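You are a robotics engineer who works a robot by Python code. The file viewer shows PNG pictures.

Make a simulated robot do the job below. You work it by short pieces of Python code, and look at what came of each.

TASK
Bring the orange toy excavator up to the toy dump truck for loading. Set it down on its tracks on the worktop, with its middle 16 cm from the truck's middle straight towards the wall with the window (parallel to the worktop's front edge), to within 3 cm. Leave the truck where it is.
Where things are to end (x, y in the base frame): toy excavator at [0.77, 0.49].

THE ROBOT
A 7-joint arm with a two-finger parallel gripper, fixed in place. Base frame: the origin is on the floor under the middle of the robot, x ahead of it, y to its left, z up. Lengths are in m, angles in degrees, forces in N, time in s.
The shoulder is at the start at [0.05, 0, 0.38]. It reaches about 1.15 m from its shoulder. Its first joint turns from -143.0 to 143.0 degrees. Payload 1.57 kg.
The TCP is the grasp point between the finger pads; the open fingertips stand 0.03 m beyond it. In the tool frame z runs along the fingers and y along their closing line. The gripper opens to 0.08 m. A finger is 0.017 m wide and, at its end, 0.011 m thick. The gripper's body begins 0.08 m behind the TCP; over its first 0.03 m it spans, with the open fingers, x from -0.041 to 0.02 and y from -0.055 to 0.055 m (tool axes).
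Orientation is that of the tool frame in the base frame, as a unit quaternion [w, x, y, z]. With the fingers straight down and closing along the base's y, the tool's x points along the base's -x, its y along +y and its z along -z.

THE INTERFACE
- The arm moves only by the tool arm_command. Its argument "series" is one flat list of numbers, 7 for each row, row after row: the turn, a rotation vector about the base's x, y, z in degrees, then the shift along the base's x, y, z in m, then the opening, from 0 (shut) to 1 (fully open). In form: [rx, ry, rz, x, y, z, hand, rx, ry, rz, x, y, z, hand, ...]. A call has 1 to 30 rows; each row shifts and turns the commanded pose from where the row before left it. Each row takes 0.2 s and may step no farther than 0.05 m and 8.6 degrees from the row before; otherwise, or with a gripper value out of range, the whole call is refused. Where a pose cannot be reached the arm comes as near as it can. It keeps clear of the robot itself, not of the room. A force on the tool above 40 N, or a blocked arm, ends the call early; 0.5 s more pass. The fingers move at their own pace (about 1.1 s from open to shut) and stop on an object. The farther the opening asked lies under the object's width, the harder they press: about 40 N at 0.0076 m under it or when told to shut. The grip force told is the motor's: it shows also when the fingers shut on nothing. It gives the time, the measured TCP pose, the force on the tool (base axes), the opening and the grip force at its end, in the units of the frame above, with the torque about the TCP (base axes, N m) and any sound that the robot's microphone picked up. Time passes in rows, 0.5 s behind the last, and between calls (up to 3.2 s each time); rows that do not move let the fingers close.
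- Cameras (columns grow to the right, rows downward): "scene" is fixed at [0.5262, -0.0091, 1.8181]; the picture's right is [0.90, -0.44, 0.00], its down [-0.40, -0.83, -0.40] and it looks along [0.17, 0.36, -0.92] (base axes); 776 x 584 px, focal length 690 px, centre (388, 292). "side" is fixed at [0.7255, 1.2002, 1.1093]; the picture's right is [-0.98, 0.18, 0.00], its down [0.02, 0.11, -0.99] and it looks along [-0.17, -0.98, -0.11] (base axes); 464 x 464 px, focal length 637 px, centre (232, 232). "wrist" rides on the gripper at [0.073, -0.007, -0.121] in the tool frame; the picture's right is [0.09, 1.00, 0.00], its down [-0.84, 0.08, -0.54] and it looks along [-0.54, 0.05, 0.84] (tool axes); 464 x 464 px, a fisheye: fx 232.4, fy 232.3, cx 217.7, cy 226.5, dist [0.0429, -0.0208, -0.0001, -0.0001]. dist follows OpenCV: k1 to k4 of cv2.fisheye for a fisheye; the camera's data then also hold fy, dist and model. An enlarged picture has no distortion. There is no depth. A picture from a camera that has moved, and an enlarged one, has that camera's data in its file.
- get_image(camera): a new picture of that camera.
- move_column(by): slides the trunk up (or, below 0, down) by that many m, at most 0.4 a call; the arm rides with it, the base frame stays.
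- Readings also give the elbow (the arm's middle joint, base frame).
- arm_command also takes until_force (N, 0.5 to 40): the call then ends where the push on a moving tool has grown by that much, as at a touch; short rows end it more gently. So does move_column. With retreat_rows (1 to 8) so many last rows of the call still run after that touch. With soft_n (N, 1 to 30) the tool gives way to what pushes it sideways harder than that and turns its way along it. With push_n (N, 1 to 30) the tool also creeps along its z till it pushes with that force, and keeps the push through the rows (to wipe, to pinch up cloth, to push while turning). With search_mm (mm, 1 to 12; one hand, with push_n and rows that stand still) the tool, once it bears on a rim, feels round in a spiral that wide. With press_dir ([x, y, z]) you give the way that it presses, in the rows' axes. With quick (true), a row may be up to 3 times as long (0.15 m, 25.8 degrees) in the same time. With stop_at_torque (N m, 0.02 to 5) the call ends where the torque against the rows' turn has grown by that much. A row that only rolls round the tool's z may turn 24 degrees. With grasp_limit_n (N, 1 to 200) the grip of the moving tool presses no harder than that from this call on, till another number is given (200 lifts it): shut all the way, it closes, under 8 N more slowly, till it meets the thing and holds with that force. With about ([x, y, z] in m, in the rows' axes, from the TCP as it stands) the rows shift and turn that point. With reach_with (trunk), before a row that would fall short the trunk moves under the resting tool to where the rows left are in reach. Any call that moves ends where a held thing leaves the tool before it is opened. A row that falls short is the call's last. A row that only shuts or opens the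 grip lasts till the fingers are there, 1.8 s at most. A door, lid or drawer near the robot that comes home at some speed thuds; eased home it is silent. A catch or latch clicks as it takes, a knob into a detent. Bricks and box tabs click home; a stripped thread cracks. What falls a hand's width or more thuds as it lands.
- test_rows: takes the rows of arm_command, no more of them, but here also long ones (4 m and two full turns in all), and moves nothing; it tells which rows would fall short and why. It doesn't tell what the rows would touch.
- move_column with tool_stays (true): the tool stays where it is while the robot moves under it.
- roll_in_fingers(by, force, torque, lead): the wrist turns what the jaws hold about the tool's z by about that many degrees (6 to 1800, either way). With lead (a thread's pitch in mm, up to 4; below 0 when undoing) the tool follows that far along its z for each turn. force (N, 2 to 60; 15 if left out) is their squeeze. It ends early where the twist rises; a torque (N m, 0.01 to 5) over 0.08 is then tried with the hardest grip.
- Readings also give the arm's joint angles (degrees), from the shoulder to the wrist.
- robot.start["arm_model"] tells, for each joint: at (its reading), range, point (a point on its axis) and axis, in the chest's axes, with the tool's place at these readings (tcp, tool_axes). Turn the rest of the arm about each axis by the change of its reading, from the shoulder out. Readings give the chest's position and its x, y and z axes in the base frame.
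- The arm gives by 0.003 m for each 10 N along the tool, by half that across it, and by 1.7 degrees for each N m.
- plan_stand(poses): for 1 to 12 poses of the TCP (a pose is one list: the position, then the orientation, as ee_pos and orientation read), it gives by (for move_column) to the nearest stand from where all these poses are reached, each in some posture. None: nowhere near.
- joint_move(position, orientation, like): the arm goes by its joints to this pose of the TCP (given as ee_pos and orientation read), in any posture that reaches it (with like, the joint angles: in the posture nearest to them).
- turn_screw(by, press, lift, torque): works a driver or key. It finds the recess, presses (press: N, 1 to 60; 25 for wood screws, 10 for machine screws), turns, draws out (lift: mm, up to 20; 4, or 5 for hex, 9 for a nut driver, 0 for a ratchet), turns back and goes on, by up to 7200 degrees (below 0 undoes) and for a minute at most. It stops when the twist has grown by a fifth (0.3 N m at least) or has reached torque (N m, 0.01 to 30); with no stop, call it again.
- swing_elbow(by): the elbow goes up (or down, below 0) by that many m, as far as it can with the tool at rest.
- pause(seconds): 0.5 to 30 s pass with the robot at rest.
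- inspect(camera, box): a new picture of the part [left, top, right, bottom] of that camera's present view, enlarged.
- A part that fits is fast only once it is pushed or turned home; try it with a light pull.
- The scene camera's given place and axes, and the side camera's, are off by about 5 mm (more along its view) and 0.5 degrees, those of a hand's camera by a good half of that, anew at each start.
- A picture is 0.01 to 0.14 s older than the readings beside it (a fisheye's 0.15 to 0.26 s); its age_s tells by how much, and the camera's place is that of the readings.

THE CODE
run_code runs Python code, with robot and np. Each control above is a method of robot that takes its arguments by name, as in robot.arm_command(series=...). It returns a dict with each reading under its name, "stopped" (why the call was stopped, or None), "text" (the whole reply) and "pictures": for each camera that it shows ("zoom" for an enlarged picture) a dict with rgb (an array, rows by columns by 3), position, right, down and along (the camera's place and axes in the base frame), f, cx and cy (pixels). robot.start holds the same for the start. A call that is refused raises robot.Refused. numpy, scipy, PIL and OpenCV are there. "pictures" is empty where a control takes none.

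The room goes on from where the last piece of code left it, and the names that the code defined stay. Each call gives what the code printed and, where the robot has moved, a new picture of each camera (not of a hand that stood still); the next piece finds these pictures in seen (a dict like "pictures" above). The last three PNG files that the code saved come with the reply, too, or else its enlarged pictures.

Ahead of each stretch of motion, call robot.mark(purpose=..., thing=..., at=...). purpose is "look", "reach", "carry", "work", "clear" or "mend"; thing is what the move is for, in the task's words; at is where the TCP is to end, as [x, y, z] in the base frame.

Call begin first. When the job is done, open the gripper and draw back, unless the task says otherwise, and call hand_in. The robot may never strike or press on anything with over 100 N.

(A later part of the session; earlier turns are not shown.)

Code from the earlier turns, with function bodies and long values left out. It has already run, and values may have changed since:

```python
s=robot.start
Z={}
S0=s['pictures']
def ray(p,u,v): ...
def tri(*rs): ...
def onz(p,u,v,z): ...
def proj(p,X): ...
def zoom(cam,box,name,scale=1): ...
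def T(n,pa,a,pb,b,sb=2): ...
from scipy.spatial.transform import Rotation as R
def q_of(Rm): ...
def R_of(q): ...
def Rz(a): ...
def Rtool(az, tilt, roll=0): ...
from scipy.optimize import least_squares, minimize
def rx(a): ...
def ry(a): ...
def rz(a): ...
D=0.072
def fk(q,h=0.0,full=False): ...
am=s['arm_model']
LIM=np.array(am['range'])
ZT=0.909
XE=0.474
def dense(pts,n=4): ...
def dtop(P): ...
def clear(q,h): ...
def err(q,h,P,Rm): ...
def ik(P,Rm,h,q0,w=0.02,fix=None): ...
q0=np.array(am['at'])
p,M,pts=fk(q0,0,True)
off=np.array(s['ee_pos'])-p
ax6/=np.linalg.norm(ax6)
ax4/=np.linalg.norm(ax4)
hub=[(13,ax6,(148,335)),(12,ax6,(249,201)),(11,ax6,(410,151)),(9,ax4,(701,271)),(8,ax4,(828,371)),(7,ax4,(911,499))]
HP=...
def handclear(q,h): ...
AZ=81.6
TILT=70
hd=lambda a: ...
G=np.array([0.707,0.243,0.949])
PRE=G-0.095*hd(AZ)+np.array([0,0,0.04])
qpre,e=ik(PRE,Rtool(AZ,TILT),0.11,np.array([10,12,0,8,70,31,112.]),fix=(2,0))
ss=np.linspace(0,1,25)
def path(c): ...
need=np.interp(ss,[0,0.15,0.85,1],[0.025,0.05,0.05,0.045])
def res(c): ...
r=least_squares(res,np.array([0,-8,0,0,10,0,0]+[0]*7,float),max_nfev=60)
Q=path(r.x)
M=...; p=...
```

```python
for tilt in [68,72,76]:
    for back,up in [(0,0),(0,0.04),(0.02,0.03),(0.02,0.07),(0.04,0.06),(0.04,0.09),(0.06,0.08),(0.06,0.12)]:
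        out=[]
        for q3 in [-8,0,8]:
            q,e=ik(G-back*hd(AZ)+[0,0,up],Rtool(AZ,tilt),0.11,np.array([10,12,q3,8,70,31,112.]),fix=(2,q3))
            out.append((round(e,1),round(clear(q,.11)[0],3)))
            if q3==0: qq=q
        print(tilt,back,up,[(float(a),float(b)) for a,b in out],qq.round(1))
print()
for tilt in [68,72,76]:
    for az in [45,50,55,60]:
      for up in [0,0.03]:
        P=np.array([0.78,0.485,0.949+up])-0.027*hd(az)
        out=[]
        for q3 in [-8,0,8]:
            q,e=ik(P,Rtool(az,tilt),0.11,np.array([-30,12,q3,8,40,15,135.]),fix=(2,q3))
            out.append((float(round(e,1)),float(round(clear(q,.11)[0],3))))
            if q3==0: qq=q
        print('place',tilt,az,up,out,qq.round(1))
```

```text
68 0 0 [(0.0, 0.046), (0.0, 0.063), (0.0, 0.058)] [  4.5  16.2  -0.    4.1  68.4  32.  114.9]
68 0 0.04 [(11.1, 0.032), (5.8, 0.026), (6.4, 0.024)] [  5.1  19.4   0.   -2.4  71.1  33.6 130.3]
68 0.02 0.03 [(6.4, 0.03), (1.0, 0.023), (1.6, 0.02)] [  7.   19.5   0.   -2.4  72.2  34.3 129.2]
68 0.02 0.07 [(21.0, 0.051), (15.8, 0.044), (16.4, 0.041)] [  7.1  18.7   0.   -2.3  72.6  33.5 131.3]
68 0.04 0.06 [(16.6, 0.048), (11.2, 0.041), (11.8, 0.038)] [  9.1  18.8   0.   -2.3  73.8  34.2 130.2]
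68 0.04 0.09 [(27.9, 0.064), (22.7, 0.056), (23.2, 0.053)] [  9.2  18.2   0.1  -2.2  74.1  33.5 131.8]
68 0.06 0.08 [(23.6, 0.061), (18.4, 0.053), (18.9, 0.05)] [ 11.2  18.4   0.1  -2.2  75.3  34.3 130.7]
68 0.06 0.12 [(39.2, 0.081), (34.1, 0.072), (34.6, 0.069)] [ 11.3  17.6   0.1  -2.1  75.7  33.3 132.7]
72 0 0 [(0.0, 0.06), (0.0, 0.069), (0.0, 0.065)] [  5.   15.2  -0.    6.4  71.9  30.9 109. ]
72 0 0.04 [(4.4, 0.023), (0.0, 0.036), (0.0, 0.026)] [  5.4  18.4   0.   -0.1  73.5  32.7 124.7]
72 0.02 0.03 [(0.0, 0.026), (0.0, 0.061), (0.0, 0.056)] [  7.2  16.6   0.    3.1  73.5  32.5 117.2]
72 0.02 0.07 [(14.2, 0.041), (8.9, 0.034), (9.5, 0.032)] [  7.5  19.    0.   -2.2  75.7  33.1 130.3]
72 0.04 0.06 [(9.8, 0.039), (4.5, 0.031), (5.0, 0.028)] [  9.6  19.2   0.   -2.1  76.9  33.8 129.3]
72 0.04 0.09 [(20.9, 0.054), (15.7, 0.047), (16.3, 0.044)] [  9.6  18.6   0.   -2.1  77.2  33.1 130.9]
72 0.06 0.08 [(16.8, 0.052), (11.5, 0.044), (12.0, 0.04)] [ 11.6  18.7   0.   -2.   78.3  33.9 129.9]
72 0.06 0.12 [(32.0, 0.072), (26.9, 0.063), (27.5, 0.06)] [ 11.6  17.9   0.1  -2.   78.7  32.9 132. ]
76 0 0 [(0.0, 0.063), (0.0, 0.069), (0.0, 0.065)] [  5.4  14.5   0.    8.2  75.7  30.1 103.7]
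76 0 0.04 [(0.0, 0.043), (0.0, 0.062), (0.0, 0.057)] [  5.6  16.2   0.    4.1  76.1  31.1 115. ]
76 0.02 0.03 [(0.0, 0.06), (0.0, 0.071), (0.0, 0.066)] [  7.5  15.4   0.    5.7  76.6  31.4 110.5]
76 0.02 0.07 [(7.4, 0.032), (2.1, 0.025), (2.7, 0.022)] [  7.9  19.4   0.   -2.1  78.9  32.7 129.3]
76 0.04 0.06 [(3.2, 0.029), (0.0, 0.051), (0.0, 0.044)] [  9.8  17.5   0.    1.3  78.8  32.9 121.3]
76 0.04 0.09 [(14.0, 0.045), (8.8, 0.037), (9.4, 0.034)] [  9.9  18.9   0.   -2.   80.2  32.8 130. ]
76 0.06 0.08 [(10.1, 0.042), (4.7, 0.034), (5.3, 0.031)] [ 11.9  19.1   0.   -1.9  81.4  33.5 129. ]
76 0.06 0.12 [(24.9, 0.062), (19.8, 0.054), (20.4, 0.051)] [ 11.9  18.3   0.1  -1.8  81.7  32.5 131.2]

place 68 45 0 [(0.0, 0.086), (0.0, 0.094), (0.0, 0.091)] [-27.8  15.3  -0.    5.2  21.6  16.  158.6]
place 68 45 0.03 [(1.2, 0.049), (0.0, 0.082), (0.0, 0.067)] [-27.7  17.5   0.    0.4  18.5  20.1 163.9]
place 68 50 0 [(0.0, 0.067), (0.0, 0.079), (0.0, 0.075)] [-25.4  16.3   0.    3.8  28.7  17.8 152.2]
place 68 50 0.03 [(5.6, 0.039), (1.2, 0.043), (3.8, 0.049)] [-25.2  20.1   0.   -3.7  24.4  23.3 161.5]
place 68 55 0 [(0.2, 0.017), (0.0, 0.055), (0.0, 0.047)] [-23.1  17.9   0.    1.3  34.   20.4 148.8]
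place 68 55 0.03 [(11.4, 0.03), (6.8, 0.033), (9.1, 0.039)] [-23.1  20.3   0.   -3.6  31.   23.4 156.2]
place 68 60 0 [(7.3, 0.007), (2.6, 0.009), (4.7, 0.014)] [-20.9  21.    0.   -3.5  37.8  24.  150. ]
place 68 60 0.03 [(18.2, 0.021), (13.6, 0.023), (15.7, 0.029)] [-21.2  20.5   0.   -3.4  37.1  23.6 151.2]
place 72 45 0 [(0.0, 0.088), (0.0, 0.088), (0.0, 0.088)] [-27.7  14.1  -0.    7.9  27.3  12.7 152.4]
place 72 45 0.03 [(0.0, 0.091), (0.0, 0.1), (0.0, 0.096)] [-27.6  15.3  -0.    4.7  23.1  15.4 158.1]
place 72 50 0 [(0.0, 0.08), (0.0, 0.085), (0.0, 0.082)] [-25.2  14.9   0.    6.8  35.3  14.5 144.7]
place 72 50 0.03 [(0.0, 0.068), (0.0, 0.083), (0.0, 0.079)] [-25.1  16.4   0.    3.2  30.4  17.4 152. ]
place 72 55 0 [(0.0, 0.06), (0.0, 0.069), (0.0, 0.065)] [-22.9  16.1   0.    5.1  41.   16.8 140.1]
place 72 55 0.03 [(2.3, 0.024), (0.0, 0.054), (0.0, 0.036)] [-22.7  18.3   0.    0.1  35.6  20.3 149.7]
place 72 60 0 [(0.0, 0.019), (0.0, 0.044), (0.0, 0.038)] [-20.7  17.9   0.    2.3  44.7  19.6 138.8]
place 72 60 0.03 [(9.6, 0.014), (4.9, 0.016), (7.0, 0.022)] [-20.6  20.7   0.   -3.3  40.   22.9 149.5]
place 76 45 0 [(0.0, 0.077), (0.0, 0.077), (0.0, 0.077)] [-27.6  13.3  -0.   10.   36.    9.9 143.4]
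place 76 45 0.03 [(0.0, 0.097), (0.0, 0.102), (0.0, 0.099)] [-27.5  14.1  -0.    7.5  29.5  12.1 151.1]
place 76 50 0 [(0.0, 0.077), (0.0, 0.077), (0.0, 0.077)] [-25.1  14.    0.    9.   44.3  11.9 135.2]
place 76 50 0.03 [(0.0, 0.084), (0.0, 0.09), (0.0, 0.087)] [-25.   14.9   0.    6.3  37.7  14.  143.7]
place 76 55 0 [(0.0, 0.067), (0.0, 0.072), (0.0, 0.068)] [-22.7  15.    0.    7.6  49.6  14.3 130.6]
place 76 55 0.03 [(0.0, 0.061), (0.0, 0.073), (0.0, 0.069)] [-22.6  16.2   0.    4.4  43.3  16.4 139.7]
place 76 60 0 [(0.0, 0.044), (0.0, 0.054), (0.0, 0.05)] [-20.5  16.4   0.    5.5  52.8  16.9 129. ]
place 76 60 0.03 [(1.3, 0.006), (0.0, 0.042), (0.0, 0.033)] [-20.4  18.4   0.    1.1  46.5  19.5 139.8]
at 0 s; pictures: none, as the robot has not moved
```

```python
TILT=77
for back,up,az in [(0.085,0.02,81.6),(0.085,0.02,78),(0.085,0.02,75),(0.085,0.01,78),(0.1,0.025,72),(0.05,0.008,80),(0,0,81),(0,0.025,78)]:
    out=[]
    for q3 in [-12,-6,0,6,12]:
        q,e=ik(G-back*hd(az)+[0,0,up],Rtool(az,TILT),0.11,np.array([10,12,q3,8,70,31,112.]),fix=(2,q3))
        out.append((float(round(e,1)),float(round(clear(q,.11)[0],3))))
        if q3==0: qq=q
    print(back,up,az,out,qq.round(1))
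PRE=G-0.09*hd(79)+np.array([0,0,0.02]);RPRE=Rtool(77,TILT)
qpre,e=ik(PRE,RPRE,0.11,np.array([10,12,0,8,70,31,112.]),fix=(2,0));print(PRE,qpre,e,handclear(qpre,.11))
need=np.interp(ss,[0,0.15,0.8,1],[0.025,0.045,0.045,0.018])
r=least_squares(res,np.array([0,-8,0,0,10,0,0]+[0]*7,float),max_nfev=60)
Q=path(r.x)
for q in Q[::2]:
    p,M=fk(q,.11);print(q.round(1),p,M[:,2].round(2),round(handclear(q,.11),3))
PL=np.array([0.78,0.485,0.949])-0.027*hd(52)
for P,Rm in [(PRE,RPRE),(G,Rtool(81,TILT)),(PL,Rtool(52,TILT)),(PL+[0,0,0.025],Rtool(52,TILT))]:
    print(robot.plan_stand(poses=[list(map(float,P))+q_of(Rm)])['text'])
```

```text
0.085 0.02 81.6 [(0.0, 0.062), (0.0, 0.074), (0.0, 0.078), (0.0, 0.076), (0.0, 0.068)] [ 14.1  14.5   0.    7.6  78.9  33.  104.4]
0.085 0.02 78 [(0.0, 0.09), (0.0, 0.095), (0.0, 0.095), (0.0, 0.095), (0.0, 0.09)] [ 13.9  12.6   0.   10.2  77.6  31.4 100.7]
0.085 0.02 75 [(0.0, 0.095), (0.0, 0.095), (0.0, 0.095), (0.0, 0.095), (0.0, 0.095)] [13.6 11.2  0.  12.  76.9 30.2 98.4]
0.085 0.01 78 [(0.0, 0.085), (0.0, 0.085), (0.0, 0.085), (0.0, 0.085), (0.0, 0.085)] [13.8 12.4  0.  10.9 77.4 31.3 98.5]
0.1 0.025 72 [(0.0, 0.1), (0.0, 0.1), (0.0, 0.1), (0.0, 0.1), (0.0, 0.1)] [14.8  9.8  0.  13.5 76.7 29.5 96.9]
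0.05 0.008 80 [(0.0, 0.073), (0.0, 0.081), (0.0, 0.083), (0.0, 0.081), (0.0, 0.074)] [ 10.4  13.5   0.    9.6  77.3  31.  100.9]
0 0 81 [(0.0, 0.06), (0.0, 0.069), (0.0, 0.071), (0.0, 0.069), (0.0, 0.062)] [  5.4  14.2   0.    9.   76.5  29.7 102.1]
0 0.025 78 [(0.0, 0.076), (0.0, 0.085), (0.0, 0.088), (0.0, 0.085), (0.0, 0.078)] [  5.1  13.6   0.    8.6  75.7  28.9 105.8]
[0.69  0.155 0.969] [ 14.302  12.333   0.     10.557  77.45   31.219 100.222] 6.0600429309192426e-05 0.03804694417077914
[ 13.5  -1.1  -6.   18.7  12.7  36.  -10.2] [ 0.396 -0.01   0.848] [-0. -0. -1.] 0.041
[13.8 -1.4 -5.3 18.6 20.5 36.5 -1. ] [0.394 0.032 0.86 ] [ 0.03  0.15 -0.99] 0.052
[14.1 -1.7 -4.6 18.5 28.1 36.8  8.3] [0.393 0.071 0.878] [ 0.05  0.29 -0.96] 0.06
[14.4 -1.7 -3.9 18.3 35.4 37.  17.6] [0.394 0.107 0.9  ] [ 0.06  0.42 -0.9 ] 0.053
[14.6 -1.4 -3.2 18.  42.3 37.  27. ] [0.4   0.136 0.924] [ 0.07  0.54 -0.84] 0.045
[14.8 -0.7 -2.5 17.6 48.7 36.7 36.3] [0.412 0.159 0.949] [ 0.08  0.64 -0.76] 0.051
[14.8  0.3 -1.9 17.  54.4 36.2 45.7] [0.433 0.174 0.972] [ 0.09  0.73 -0.68] 0.063
[14.9  1.6 -1.3 16.3 59.6 35.5 55. ] [0.463 0.182 0.991] [ 0.1   0.8  -0.59] 0.049
[14.8  3.3 -0.9 15.4 64.1 34.7 64.2] [0.5   0.183 1.004] [ 0.12  0.85 -0.51] 0.046
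[14.8  5.3 -0.5 14.3 68.  33.9 73.4] [0.544 0.179 1.008] [ 0.14  0.89 -0.43] 0.056
[14.6  7.5 -0.3 13.1 71.4 33.  82.4] [0.591 0.173 1.003] [ 0.16  0.92 -0.35] 0.059
[14.5  9.9 -0.1 11.9 74.5 32.1 91.3] [0.641 0.164 0.99 ] [ 0.19  0.94 -0.29] 0.055
[ 14.3  12.3   0.   10.6  77.5  31.2 100.2] [0.69  0.155 0.969] [ 0.22  0.95 -0.22] 0.038
by: 0.1
by: 0.1
by: 0.1
by: 0.1
at 0 s; pictures: scene, wrist, side
```

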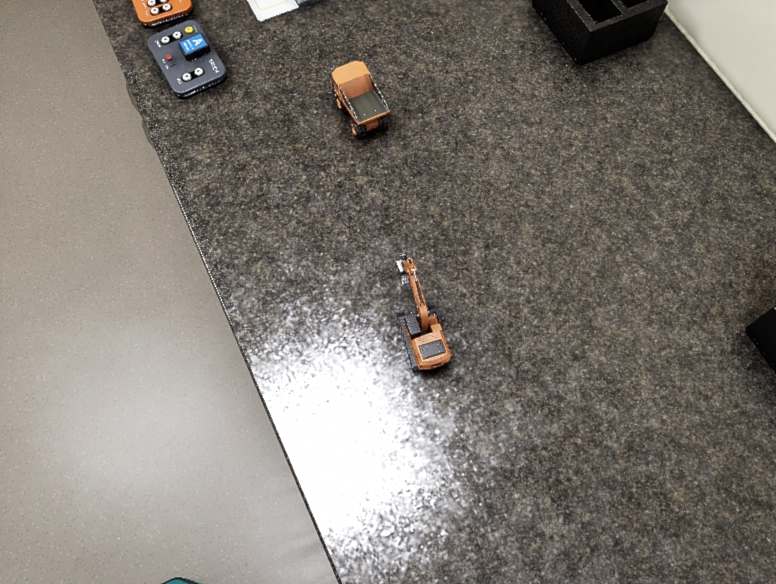

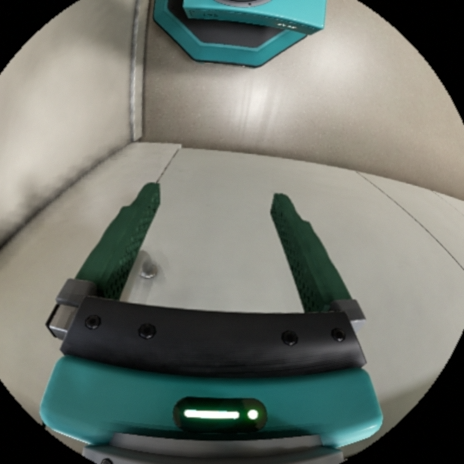

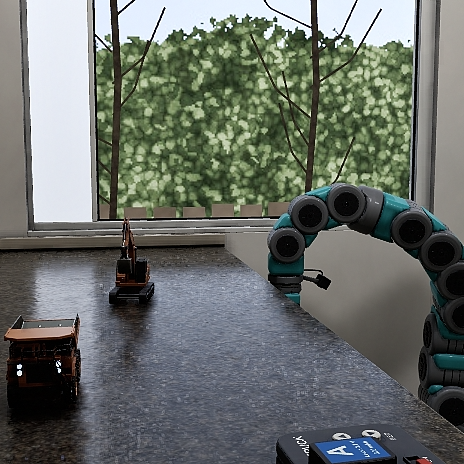

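```python
PRE=G-0.10*hd(79)+np.array([0,0,0.022]);RPRE=Rtool(77,TILT)
robot.mark(purpose='reach',thing='orange toy excavator',at=[round(float(v),3) for v in G])
r=robot.move_column(by=0.11);print(r['text'])
```

```text
time_s: 1.9
ee_pos: [0.3973, -0.0099, 0.847]
orientation: [0.0, 0.0, 1.0, -0.001]
force: [-1.3, -0.5, -1.4]
torque: [0.0, -0.02, 0.0]
gripper_width: 0.08
grasp_force: 0.2
joint angles: [13.5, -1.1, -6.1, 18.8, 12.7, 36.0, -10.2]
elbow: [0.1601, 0.0374, 1.0994]
trunk travel left (down, up): [-0.21, 0.0]
chest position: [-0.0003, -0.0002, 0.5754]
chest axes: [[1.0, 0.0, -0.0005], [0.0, 1.0, -0.0011], [0.0005, 0.0011, 1.0]]
at 2 s; pictures: scene, wrist, side
```

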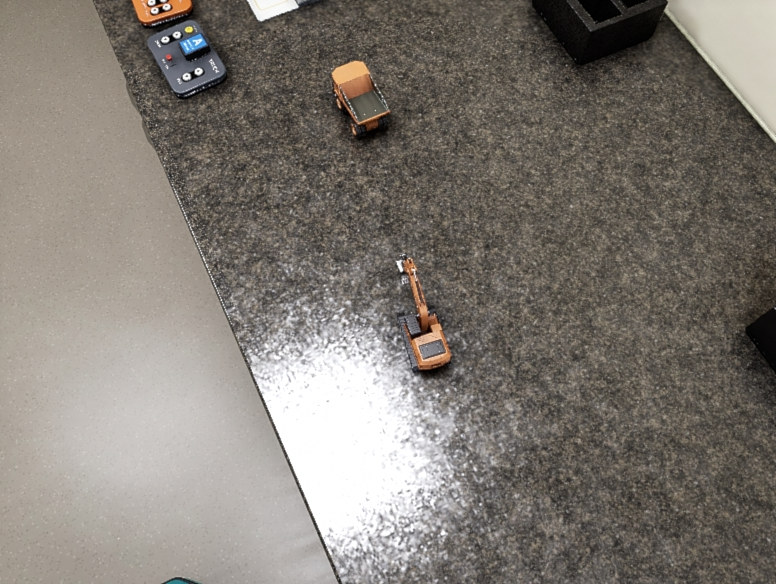

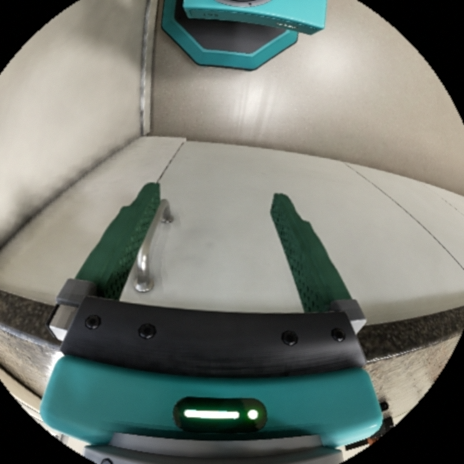

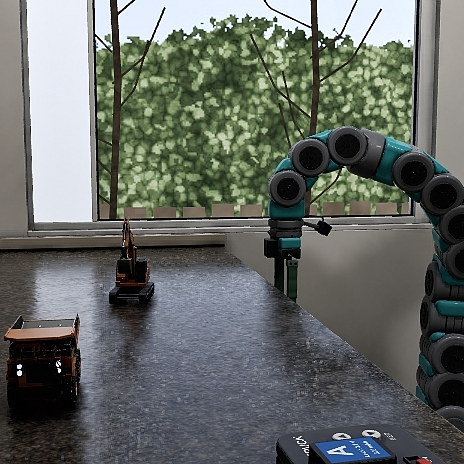

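```python
H=0.1108
cur=r
qpre,e=ik(PRE,RPRE,H,qpre,fix=(2,0))
need=np.interp(ss,[0,0.15,0.8,1],[0.025,0.048,0.048,0.018])
def res2(c): return np.r_[res(c),np.maximum(np.abs(path(c)[:,5])-36.2,0)*3]
sol=least_squares(res2,np.array([0,-5,0,0,10,0,0]+[0]*7,float),max_nfev=60)
c=sol.x.reshape(2,7)
qs=lambda t:q0+(qpre-q0)*t+np.sin(np.pi*t)*c[0]+np.sin(2*np.pi*t)*c[1]
def rows_from(poses,P0,M0,hand):
    out=[]
    for i,(P,M) in enumerate(poses):
        rv=R.from_matrix(M@M0.T).as_rotvec(degrees=True);dp=P-P0
        assert np.linalg.norm(rv)<8.6 and np.linalg.norm(dp)<0.05,(i,rv,dp)
        out+= [*map(float,rv),*map(float,dp),float(hand[i] if hasattr(hand,'__len__') else hand)];P0,M0=P,M
    return out
N=20
w=np.ones(N);w[0]=0.5;w[-2]=0.8;w[-1]=0.45
ts=np.cumsum(w)/w.sum()
poses=[fk(qs(t),H) for t in ts]
print([round(handclear(qs(t),H),3) for t in ts])
rows=rows_from(poses,np.array(cur['ee_pos']),R_of(cur['orientation']),1.0)
print(np.array(rows).reshape(-1,7))
t=robot.test_rows(series=rows);print(t['text'])
if t['text'].startswith('every row'):
    cur=robot.arm_command(series=rows);print(cur['text']);print(qpre,PRE)
```

```text
[np.float64(0.046), np.float64(0.057), np.float64(0.062), np.float64(0.058), np.float64(0.052), np.float64(0.048), np.float64(0.052), np.float64(0.063), np.float64(0.064), np.float64(0.056), np.float64(0.05), np.float64(0.049), np.float64(0.054), np.float64(0.059), np.float64(0.061), np.float64(0.06), np.float64(0.058), np.float64(0.052), np.float64(0.045), np.float64(0.04)]
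[[ 3.282 -0.877 -2.427 -0.002  0.009  0.006  1.   ]
 [ 6.406 -1.321 -4.761 -0.002  0.019  0.011  1.   ]
 [ 6.426 -0.689 -4.58  -0.002  0.019  0.013  1.   ]
 [ 6.362 -0.009 -4.399 -0.     0.018  0.015  1.   ]
 [ 6.219  0.699 -4.228  0.002  0.017  0.017  1.   ]
 [ 6.007  1.409 -4.064  0.004  0.015  0.018  1.   ]
 [ 5.738  2.093 -3.9    0.008  0.013  0.018  1.   ]
 [ 5.425  2.722 -3.724  0.011  0.01   0.017  1.   ]
 [ 5.088  3.275 -3.531  0.014  0.008  0.015  1.   ]
 [ 4.747  3.737 -3.324  0.018  0.006  0.013  1.   ]
 [ 4.423  4.101 -3.113  0.021  0.005  0.01   1.   ]
 [ 4.134  4.371 -2.914  0.023  0.004  0.007  1.   ]
 [ 3.892  4.555 -2.743  0.025  0.003  0.004  1.   ]
 [ 3.703  4.671 -2.613  0.026  0.002  0.     1.   ]
 [ 3.562  4.739 -2.528  0.027  0.002 -0.003  1.   ]
 [ 3.464  4.783 -2.481  0.028  0.001 -0.005  1.   ]
 [ 3.404  4.823 -2.453  0.028  0.001 -0.008  1.   ]
 [ 3.38   4.879 -2.423  0.028  0.001 -0.01   1.   ]
 [ 2.714  3.961 -1.898  0.022  0.001 -0.009  1.   ]
 [ 1.54   2.258 -1.042  0.012  0.    -0.006  1.   ]]
every row is in reach
time_s: 7.0
ee_pos: [0.6868, 0.1444, 0.9723]
orientation: [-0.388, 0.612, 0.487, 0.488]
force: [0.2, -0.6, -0.4]
torque: [0.01, 0.02, -0.02]
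gripper_width: 0.08
grasp_force: 0.0
joint angles: [4.9, 12.1, 6.5, 10.2, 67.1, 31.4, 101.0]
elbow: [0.3923, -0.1, 0.9936]
joints allow a turn about the tool's z of: [70.0, -290.0]
trunk travel left (down, up): [-0.21, 0.0]
chest position: [0.0011, -0.0004, 0.5747]
chest axes: [[1.0, 0.0, -0.0022], [0.0, 1.0, -0.0005], [0.0022, 0.0005, 1.0]]
[ 15.361  12.345   0.     10.487  77.651  31.575 100.235] [0.688 0.145 0.971]
at 7 s; pictures: scene, wrist, side
```

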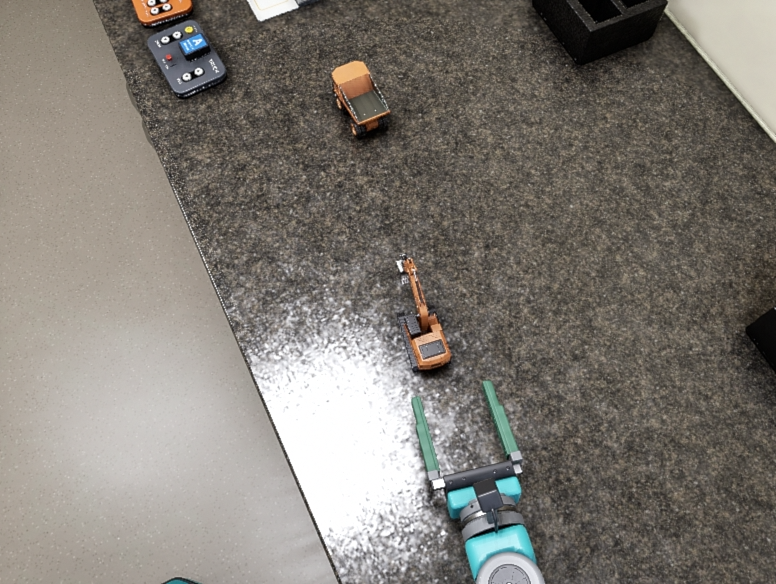

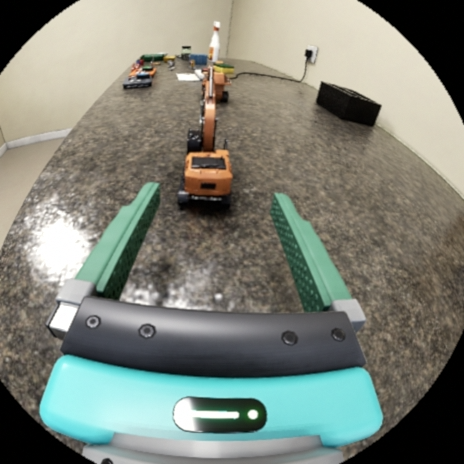

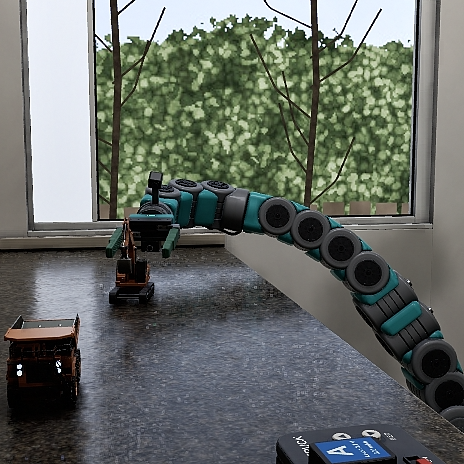

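```python
zoom('scene',[385,320,535,432],'s4')
zoom('side',[95,215,190,310],'d4',2)
zoom('wrist',[160,110,260,220],'w4',2)
P=np.array(cur['ee_pos']);M=R_of(cur['orientation'])
for sg in(-1,1):
    X=P+M@np.array([0,sg*0.0455,0.03]);print(sg,X,np.round(proj(Z['s4'],X),1),np.round(np.array(proj(Z['d4'],X))*2,1))
print({k:v for k,v in Z['w4'].items() if k!='rgb'})
```

```text
-1 [0.649 0.183 0.966] [123.  386.8] [711.3 372.9]
1 [0.738 0.163 0.966] [481.5 305.9] [164.  368.8]
{'position': array([0.656, 0.045, 1.069]), 'right': array([ 0.975, -0.205,  0.09 ]), 'down': array([-0.086, -0.713, -0.696]), 'along': array([ 0.207,  0.67 , -0.713]), 'f': 882.6, 'cx': 264.9, 'cy': 488.4, 'age_s': 0.21}
at 7 s; pictures: s4.png, d4.png, w4.png
```

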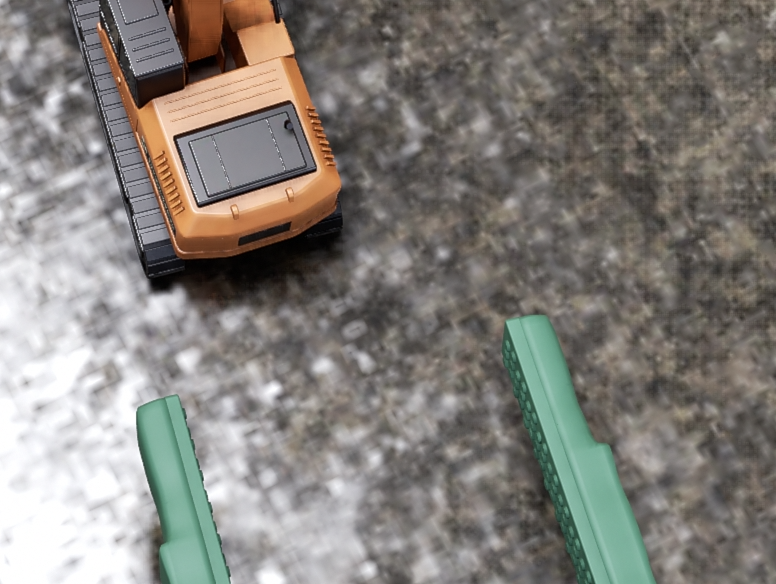

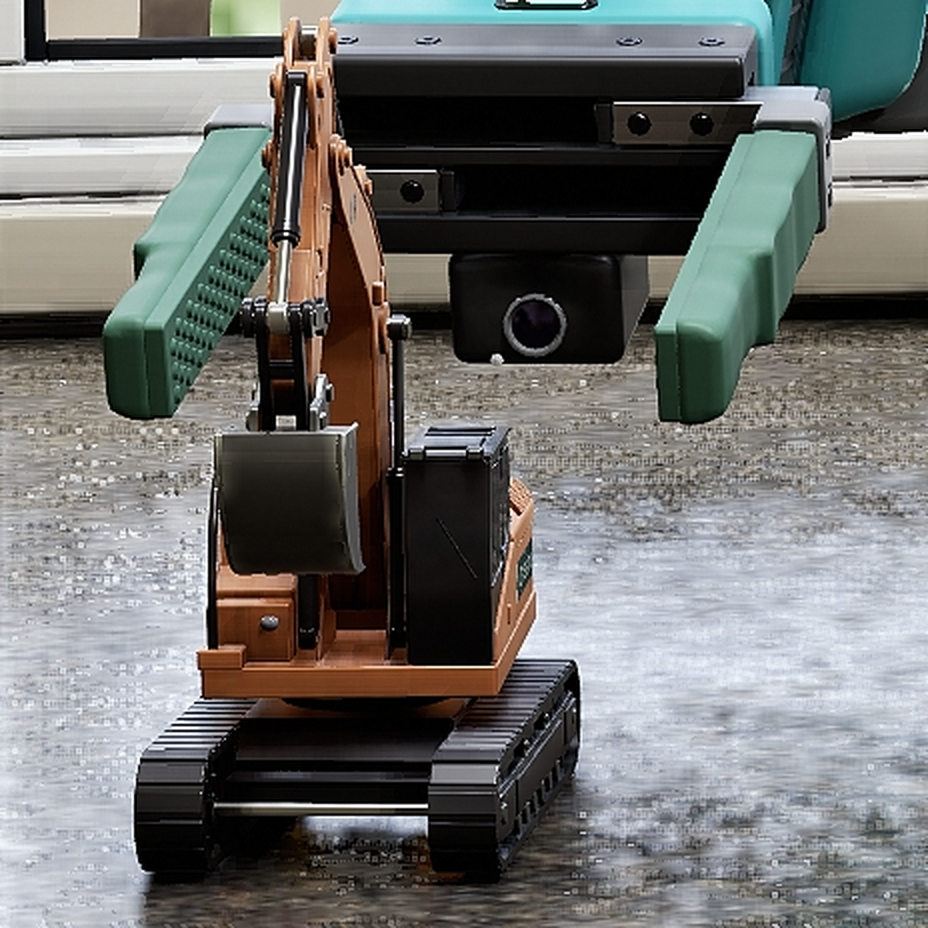

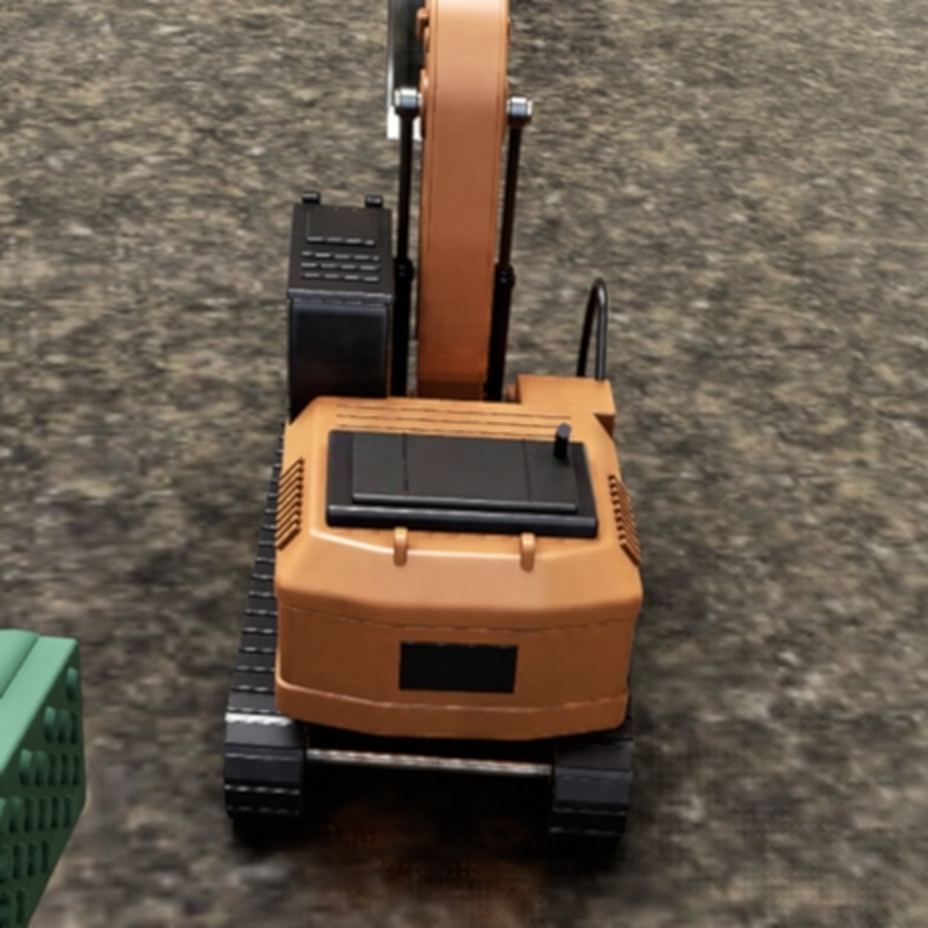

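```python
np.set_printoptions(precision=4,suppress=True)
a=T('tipL','s4',(178,395),'d4',(656,324));b=T('tipR','s4',(504,321),'d4',(165,324))
A=P+M@[0.008,-0.04,0.03];B=P+M@[0.008,0.04,0.03]
print(A,B,'offs',a-A,b-B,np.linalg.norm(a-b))
OFF=((a-A)+(b-B))/2
print(np.degrees(np.arctan2(*(b-a)[[1,0]])),np.degrees(np.arctan2(*(B-A)[[1,0]])))
# scene + wrist
def T2(n,pa,a,pb,b):
    x,e=tri(ray(Z[pa],*a),ray(Z[pb],b[0]/2,b[1]/2));print(n,x,round(e[0]*2000,1));return x
def corr(p,off):
    p=dict(p);p['position']=p['position']-off;return p
for k in ['s1','s2','s3','s4','d1','d2','d3','d4']: Z[k+'c']=corr(Z[k],OFF)
pp={}
for n,sa,wb in [('cab fl',(246,151),(294,205)),('cab fr',(311,131),(390,209)),('cab rr',(356,259),(392,294)),('cab rl',(291,279),(288,290)),('hood FL',(343,359),(330,432)),('hood FR',(503,311),(585,443)),('hood RR',(537,402),(597,520)),('hood RL',(376,455),(328,508)),('plate TL',(430,496),(401,643)),('plate TR',(502,474),(517,647)),('plate BL',(431,508),(399,690)),('plate BR',(500,487),(514,693)),('pinL',(341,144),(406,100))]:
    pp[n]=T2(n,'s3c',sa,'w4',wb)
T('cab fl','s3c',(246,151),'d2c',(620,318));T('cab rl','s3c',(291,279),'d2c',(642,281));T('cab rr','s3c',(356,259),'d2c',(541,281))
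print('hood centre',sum(pp[k] for k in pp if k.startswith('hood'))/4)
for l,r_ in [('hood FL','hood FR'),('hood RL','hood RR'),('cab rl','cab fl'),('cab rr','cab fr')]:
    d=pp[r_]-pp[l];print(np.degrees(np.arctan2(d[1],d[0])))
# heights on the left flank
yy=0.2791-OFF[1]
for n,uv in [('deck top',(630,572)),('deck bottom',(630,610)),('track top',(600,650))]:
    o,d=ray(Z['d2c'],uv[0]/2,uv[1]/2);print(n,o+d*(yy-o[1])/d[1])
```

```text
tipL [0.6582 0.1738 0.9729] 1.6
tipR [0.7383 0.1555 0.9724] 1.6
[0.6548 0.1836 0.9734] [0.7328 0.1656 0.9734] offs [ 0.0034 -0.0098 -0.0005] [ 0.0055 -0.0102 -0.001 ] 0.08215568080408078
-12.916042423307212 -12.996106386291418
cab fl [0.6855 0.2895 0.9672] 3.0
cab fr [0.6984 0.2877 0.9674] 2.8
cab rr [0.6944 0.2611 0.9678] 2.5
cab rl [0.6816 0.2628 0.9676] 2.9
hood FL [0.6853 0.2479 0.9562] 3.1
hood FR [0.717  0.2434 0.9562] 2.4
hood RR [0.7141 0.2246 0.9567] 2.6
hood RL [0.6822 0.2281 0.9575] 2.7
plate TL [0.6903 0.2203 0.9434] 2.8
plate TR [0.7044 0.2183 0.9434] 3.0
plate BL [0.6904 0.2197 0.9369] 3.3
plate BR [0.7043 0.2178 0.9368] 2.8
pinL [0.6983 0.2769 0.9856] 3.0
cab fl [0.6858 0.2891 0.9685] 2.0
cab rl [0.6818 0.2624 0.969 ] 1.9
cab rr [0.6944 0.2606 0.9691] 2.1
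hood centre [0.6997 0.236  0.9566]
-8.041585284460211
-6.263559461388775
81.691407343596
81.51822496231942
deck top [0.684  0.2891 0.9369]
deck bottom [0.6841 0.2891 0.9322]
track top [0.6878 0.2891 0.9274]
at 7 s; pictures: none, as the robot has not moved
```

```python
G=np.array([0.6997,0.236,0.9465])+0.016*hd(81.6);RG=Rtool(81.4,TILT)
Pc,Mc=poses[-1]
Pc=np.array(cur['ee_pos']);Mc=R_of(cur['orientation'])
fr=np.array([0.1,0.3,0.52,0.74,0.91,1.0]);fz=np.array([0.14,0.42,0.68,0.88,0.98,1.0])
rv=R.from_matrix(RG@Mc.T).as_rotvec()
poses=[(np.r_[(Pc+(G-Pc)*a)[:2],Pc[2]+(G[2]-Pc[2])*b],R.from_rotvec(rv*b).as_matrix()@Mc) for a,b in zip(fr,fz)]
q=np.array(cur['joint angles'])
for Pp,Mm in poses:
    q,e=ik(Pp,Mm,H,q,w=0.05);print(q.round(1),round(e,2),round(clear(q,H)[0],3))
rows=rows_from(poses,Pc,Mc,1.0)
t=robot.test_rows(series=rows);print(t['text'])
if t['text'].startswith('every row'):
    robot.mark(purpose='reach',thing='orange toy excavator',at=[round(float(v),3) for v in G])
    cur=robot.arm_command(series=rows);print(cur['text']);print(G,q_of(RG))
    zoom('scene',[375,290,505,390],'s5');zoom('side',[90,215,190,315],'d5',2);zoom('side',[170,170,370,370],'a5',2)
```

```text
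[  4.   12.4   6.2  10.1  67.5  31.2 100.8] 0.0 0.094
[  2.5  12.7   5.9  10.1  68.   30.9 100.3] 0.0 0.087
[  0.9  13.1   5.4  10.   68.6  30.6 100.1] 0.0 0.081
[ -0.6  13.4   4.9   9.8  69.2  30.1 100.3] 0.0 0.075
[ -1.8  13.7   4.5   9.6  69.7  29.7 100.7] 0.0 0.073
[ -2.4  13.8   4.3   9.4  69.9  29.5 101.1] 0.0 0.072
every row is in reach
time_s: 8.6
ee_pos: [0.7035, 0.2521, 0.9461]
orientation: [-0.405, 0.596, 0.51, 0.47]
force: [-0.2, -0.6, -0.6]
torque: [0.03, 0.01, -0.04]
gripper_width: 0.08
grasp_force: 0.1
joint angles: [-1.5, 13.7, 3.8, 9.4, 70.4, 29.5, 101.5]
elbow: [0.4226, -0.032, 0.9791]
joints allow a turn about the tool's z of: [70.0, -270.0]
trunk travel left (down, up): [-0.21, 0.0]
chest position: [0.0014, 0.0, 0.5746]
chest axes: [[1.0, 0.0, -0.0025], [0.0, 1.0, -0.0012], [0.0025, 0.0012, 1.0]]
[0.702  0.2518 0.9465] [-0.4059408009124483, 0.5933221154981728, 0.5103375299081042, 0.4719497208205843]
at 9 s; pictures: scene, wrist, side, s5.png, d5.png, a5.png
```

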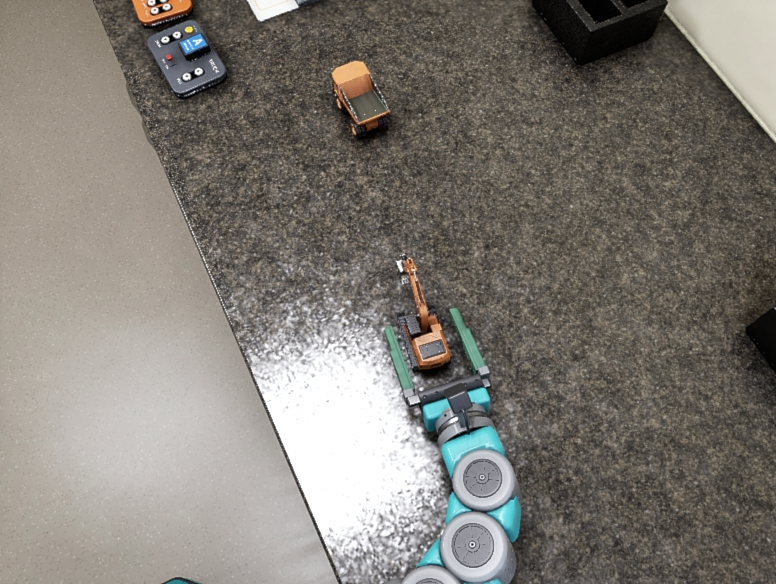

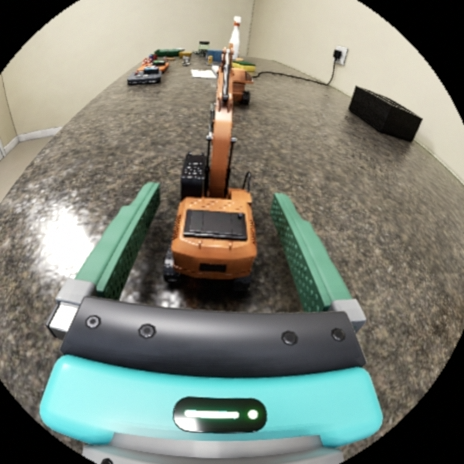

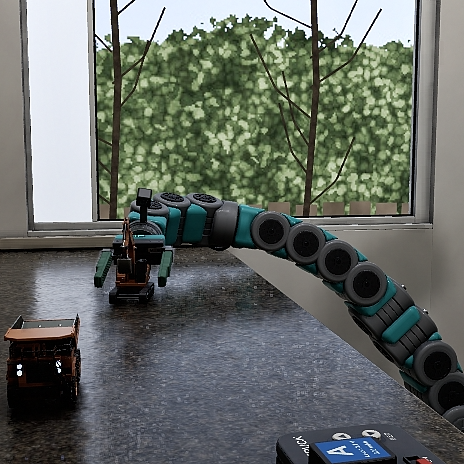

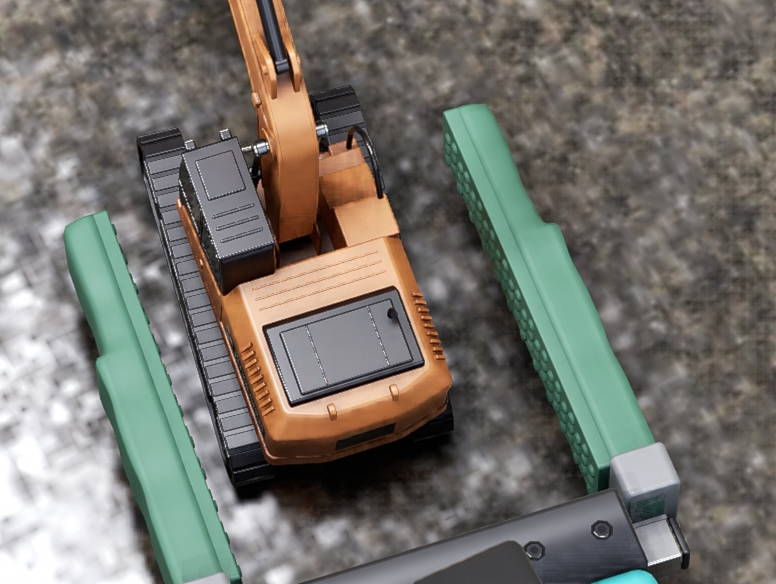

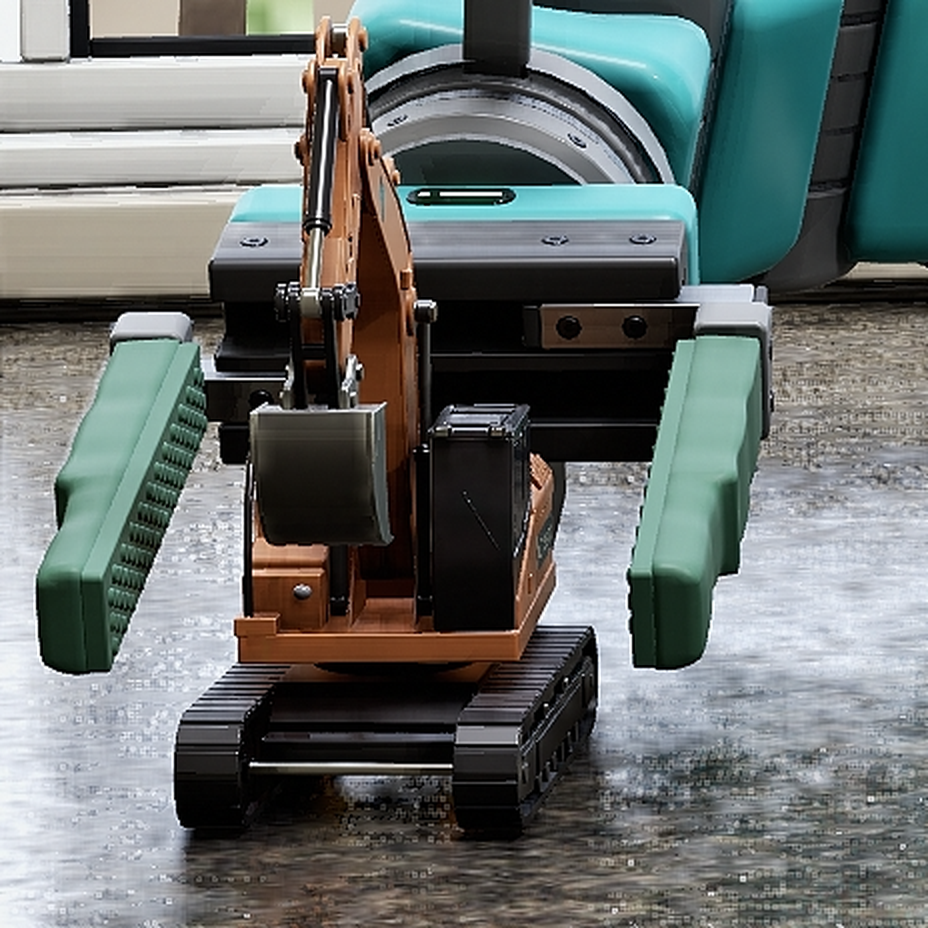

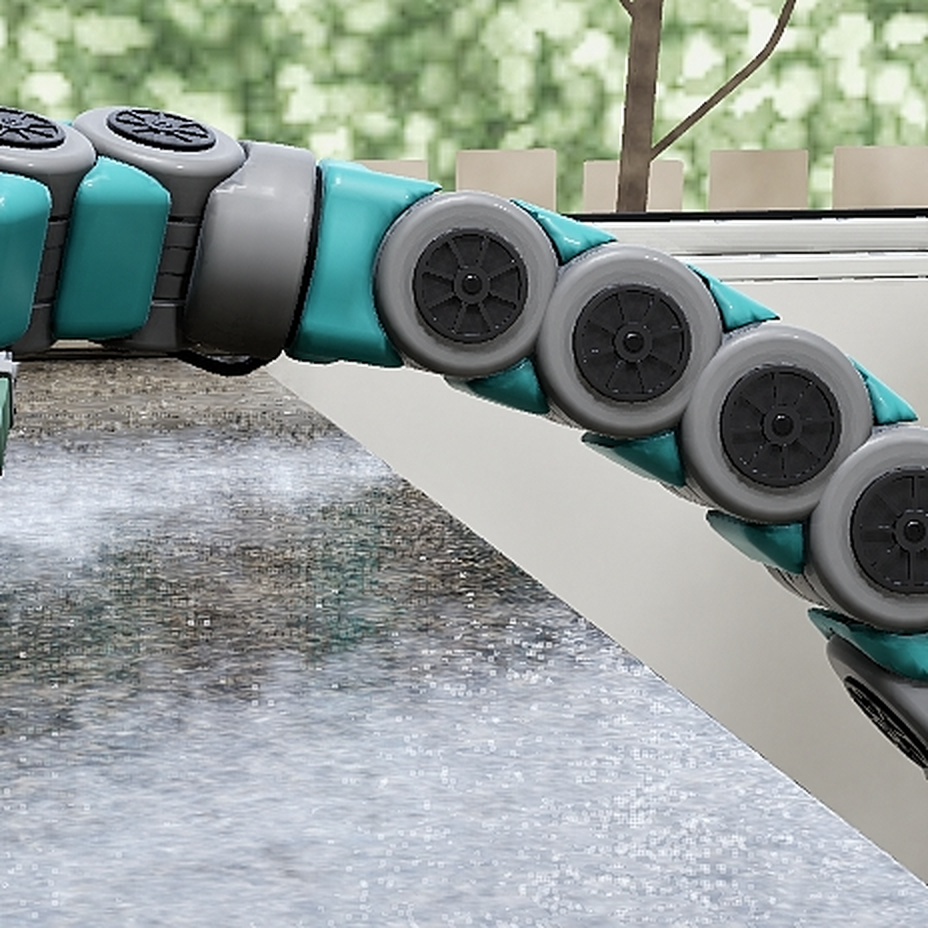

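```python
robot.mark(purpose='reach',thing='orange toy excavator',at=[0.702,0.252,0.946])
cur=robot.arm_command(series=[0,0,0,0,0,0,0.0],grasp_limit_n=20);print(cur['text'])
zoom('scene',[375,290,505,390],'s6');zoom('side',[90,215,190,315],'d6',2)
print('truck, corrected')
for n,a,b in [('can1',(272,136),(470,258)),('can2',(362,102),(135,275)),('can3',(402,107),(35,258)),('can0',(252,163),(588,234)),('bed rear L',(379,408),(643,108))]:
    T(n,'s2c',a,'d3c',b)
print(onz(Z['s2c'],533,348,0.964),onz(Z['s2c'],379,410,0.964))
```

```text
time_s: 10.8
ee_pos: [0.7031, 0.2519, 0.9458]
orientation: [-0.404, 0.595, 0.511, 0.471]
force: [-0.3, -0.6, 0.5]
mean force: [-0.16, 0.08, -0.03]
torque: [0.02, 0.04, 0.01]
gripper_width: 0.0433
grasp_force: 18.5
joint angles: [-1.6, 13.7, 3.9, 9.5, 70.3, 29.4, 101.0]
elbow: [0.4259, -0.0286, 0.9786]
joints allow a turn about the tool's z of: [70.0, -270.0]
trunk travel left (down, up): [-0.21, 0.0]
chest position: [0.0013, -0.0001, 0.5746]
chest axes: [[1.0, 0.0, -0.0024], [0.0, 1.0, -0.0011], [0.0024, 0.0011, 1.0]]
truck, corrected
can1 [0.772  0.7027 0.9745] 4.5
can2 [0.8035 0.7025 0.9744] 4.7
can3 [0.814  0.6948 0.9746] 4.8
can0 [0.7616 0.6956 0.9745] 5.1
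bed rear L [0.7614 0.5999 0.9639] 4.0
[0.8164 0.5998 0.964 ] [0.7632 0.5995 0.964 ]
at 11 s; pictures: scene, wrist, side, s6.png, d6.png
```

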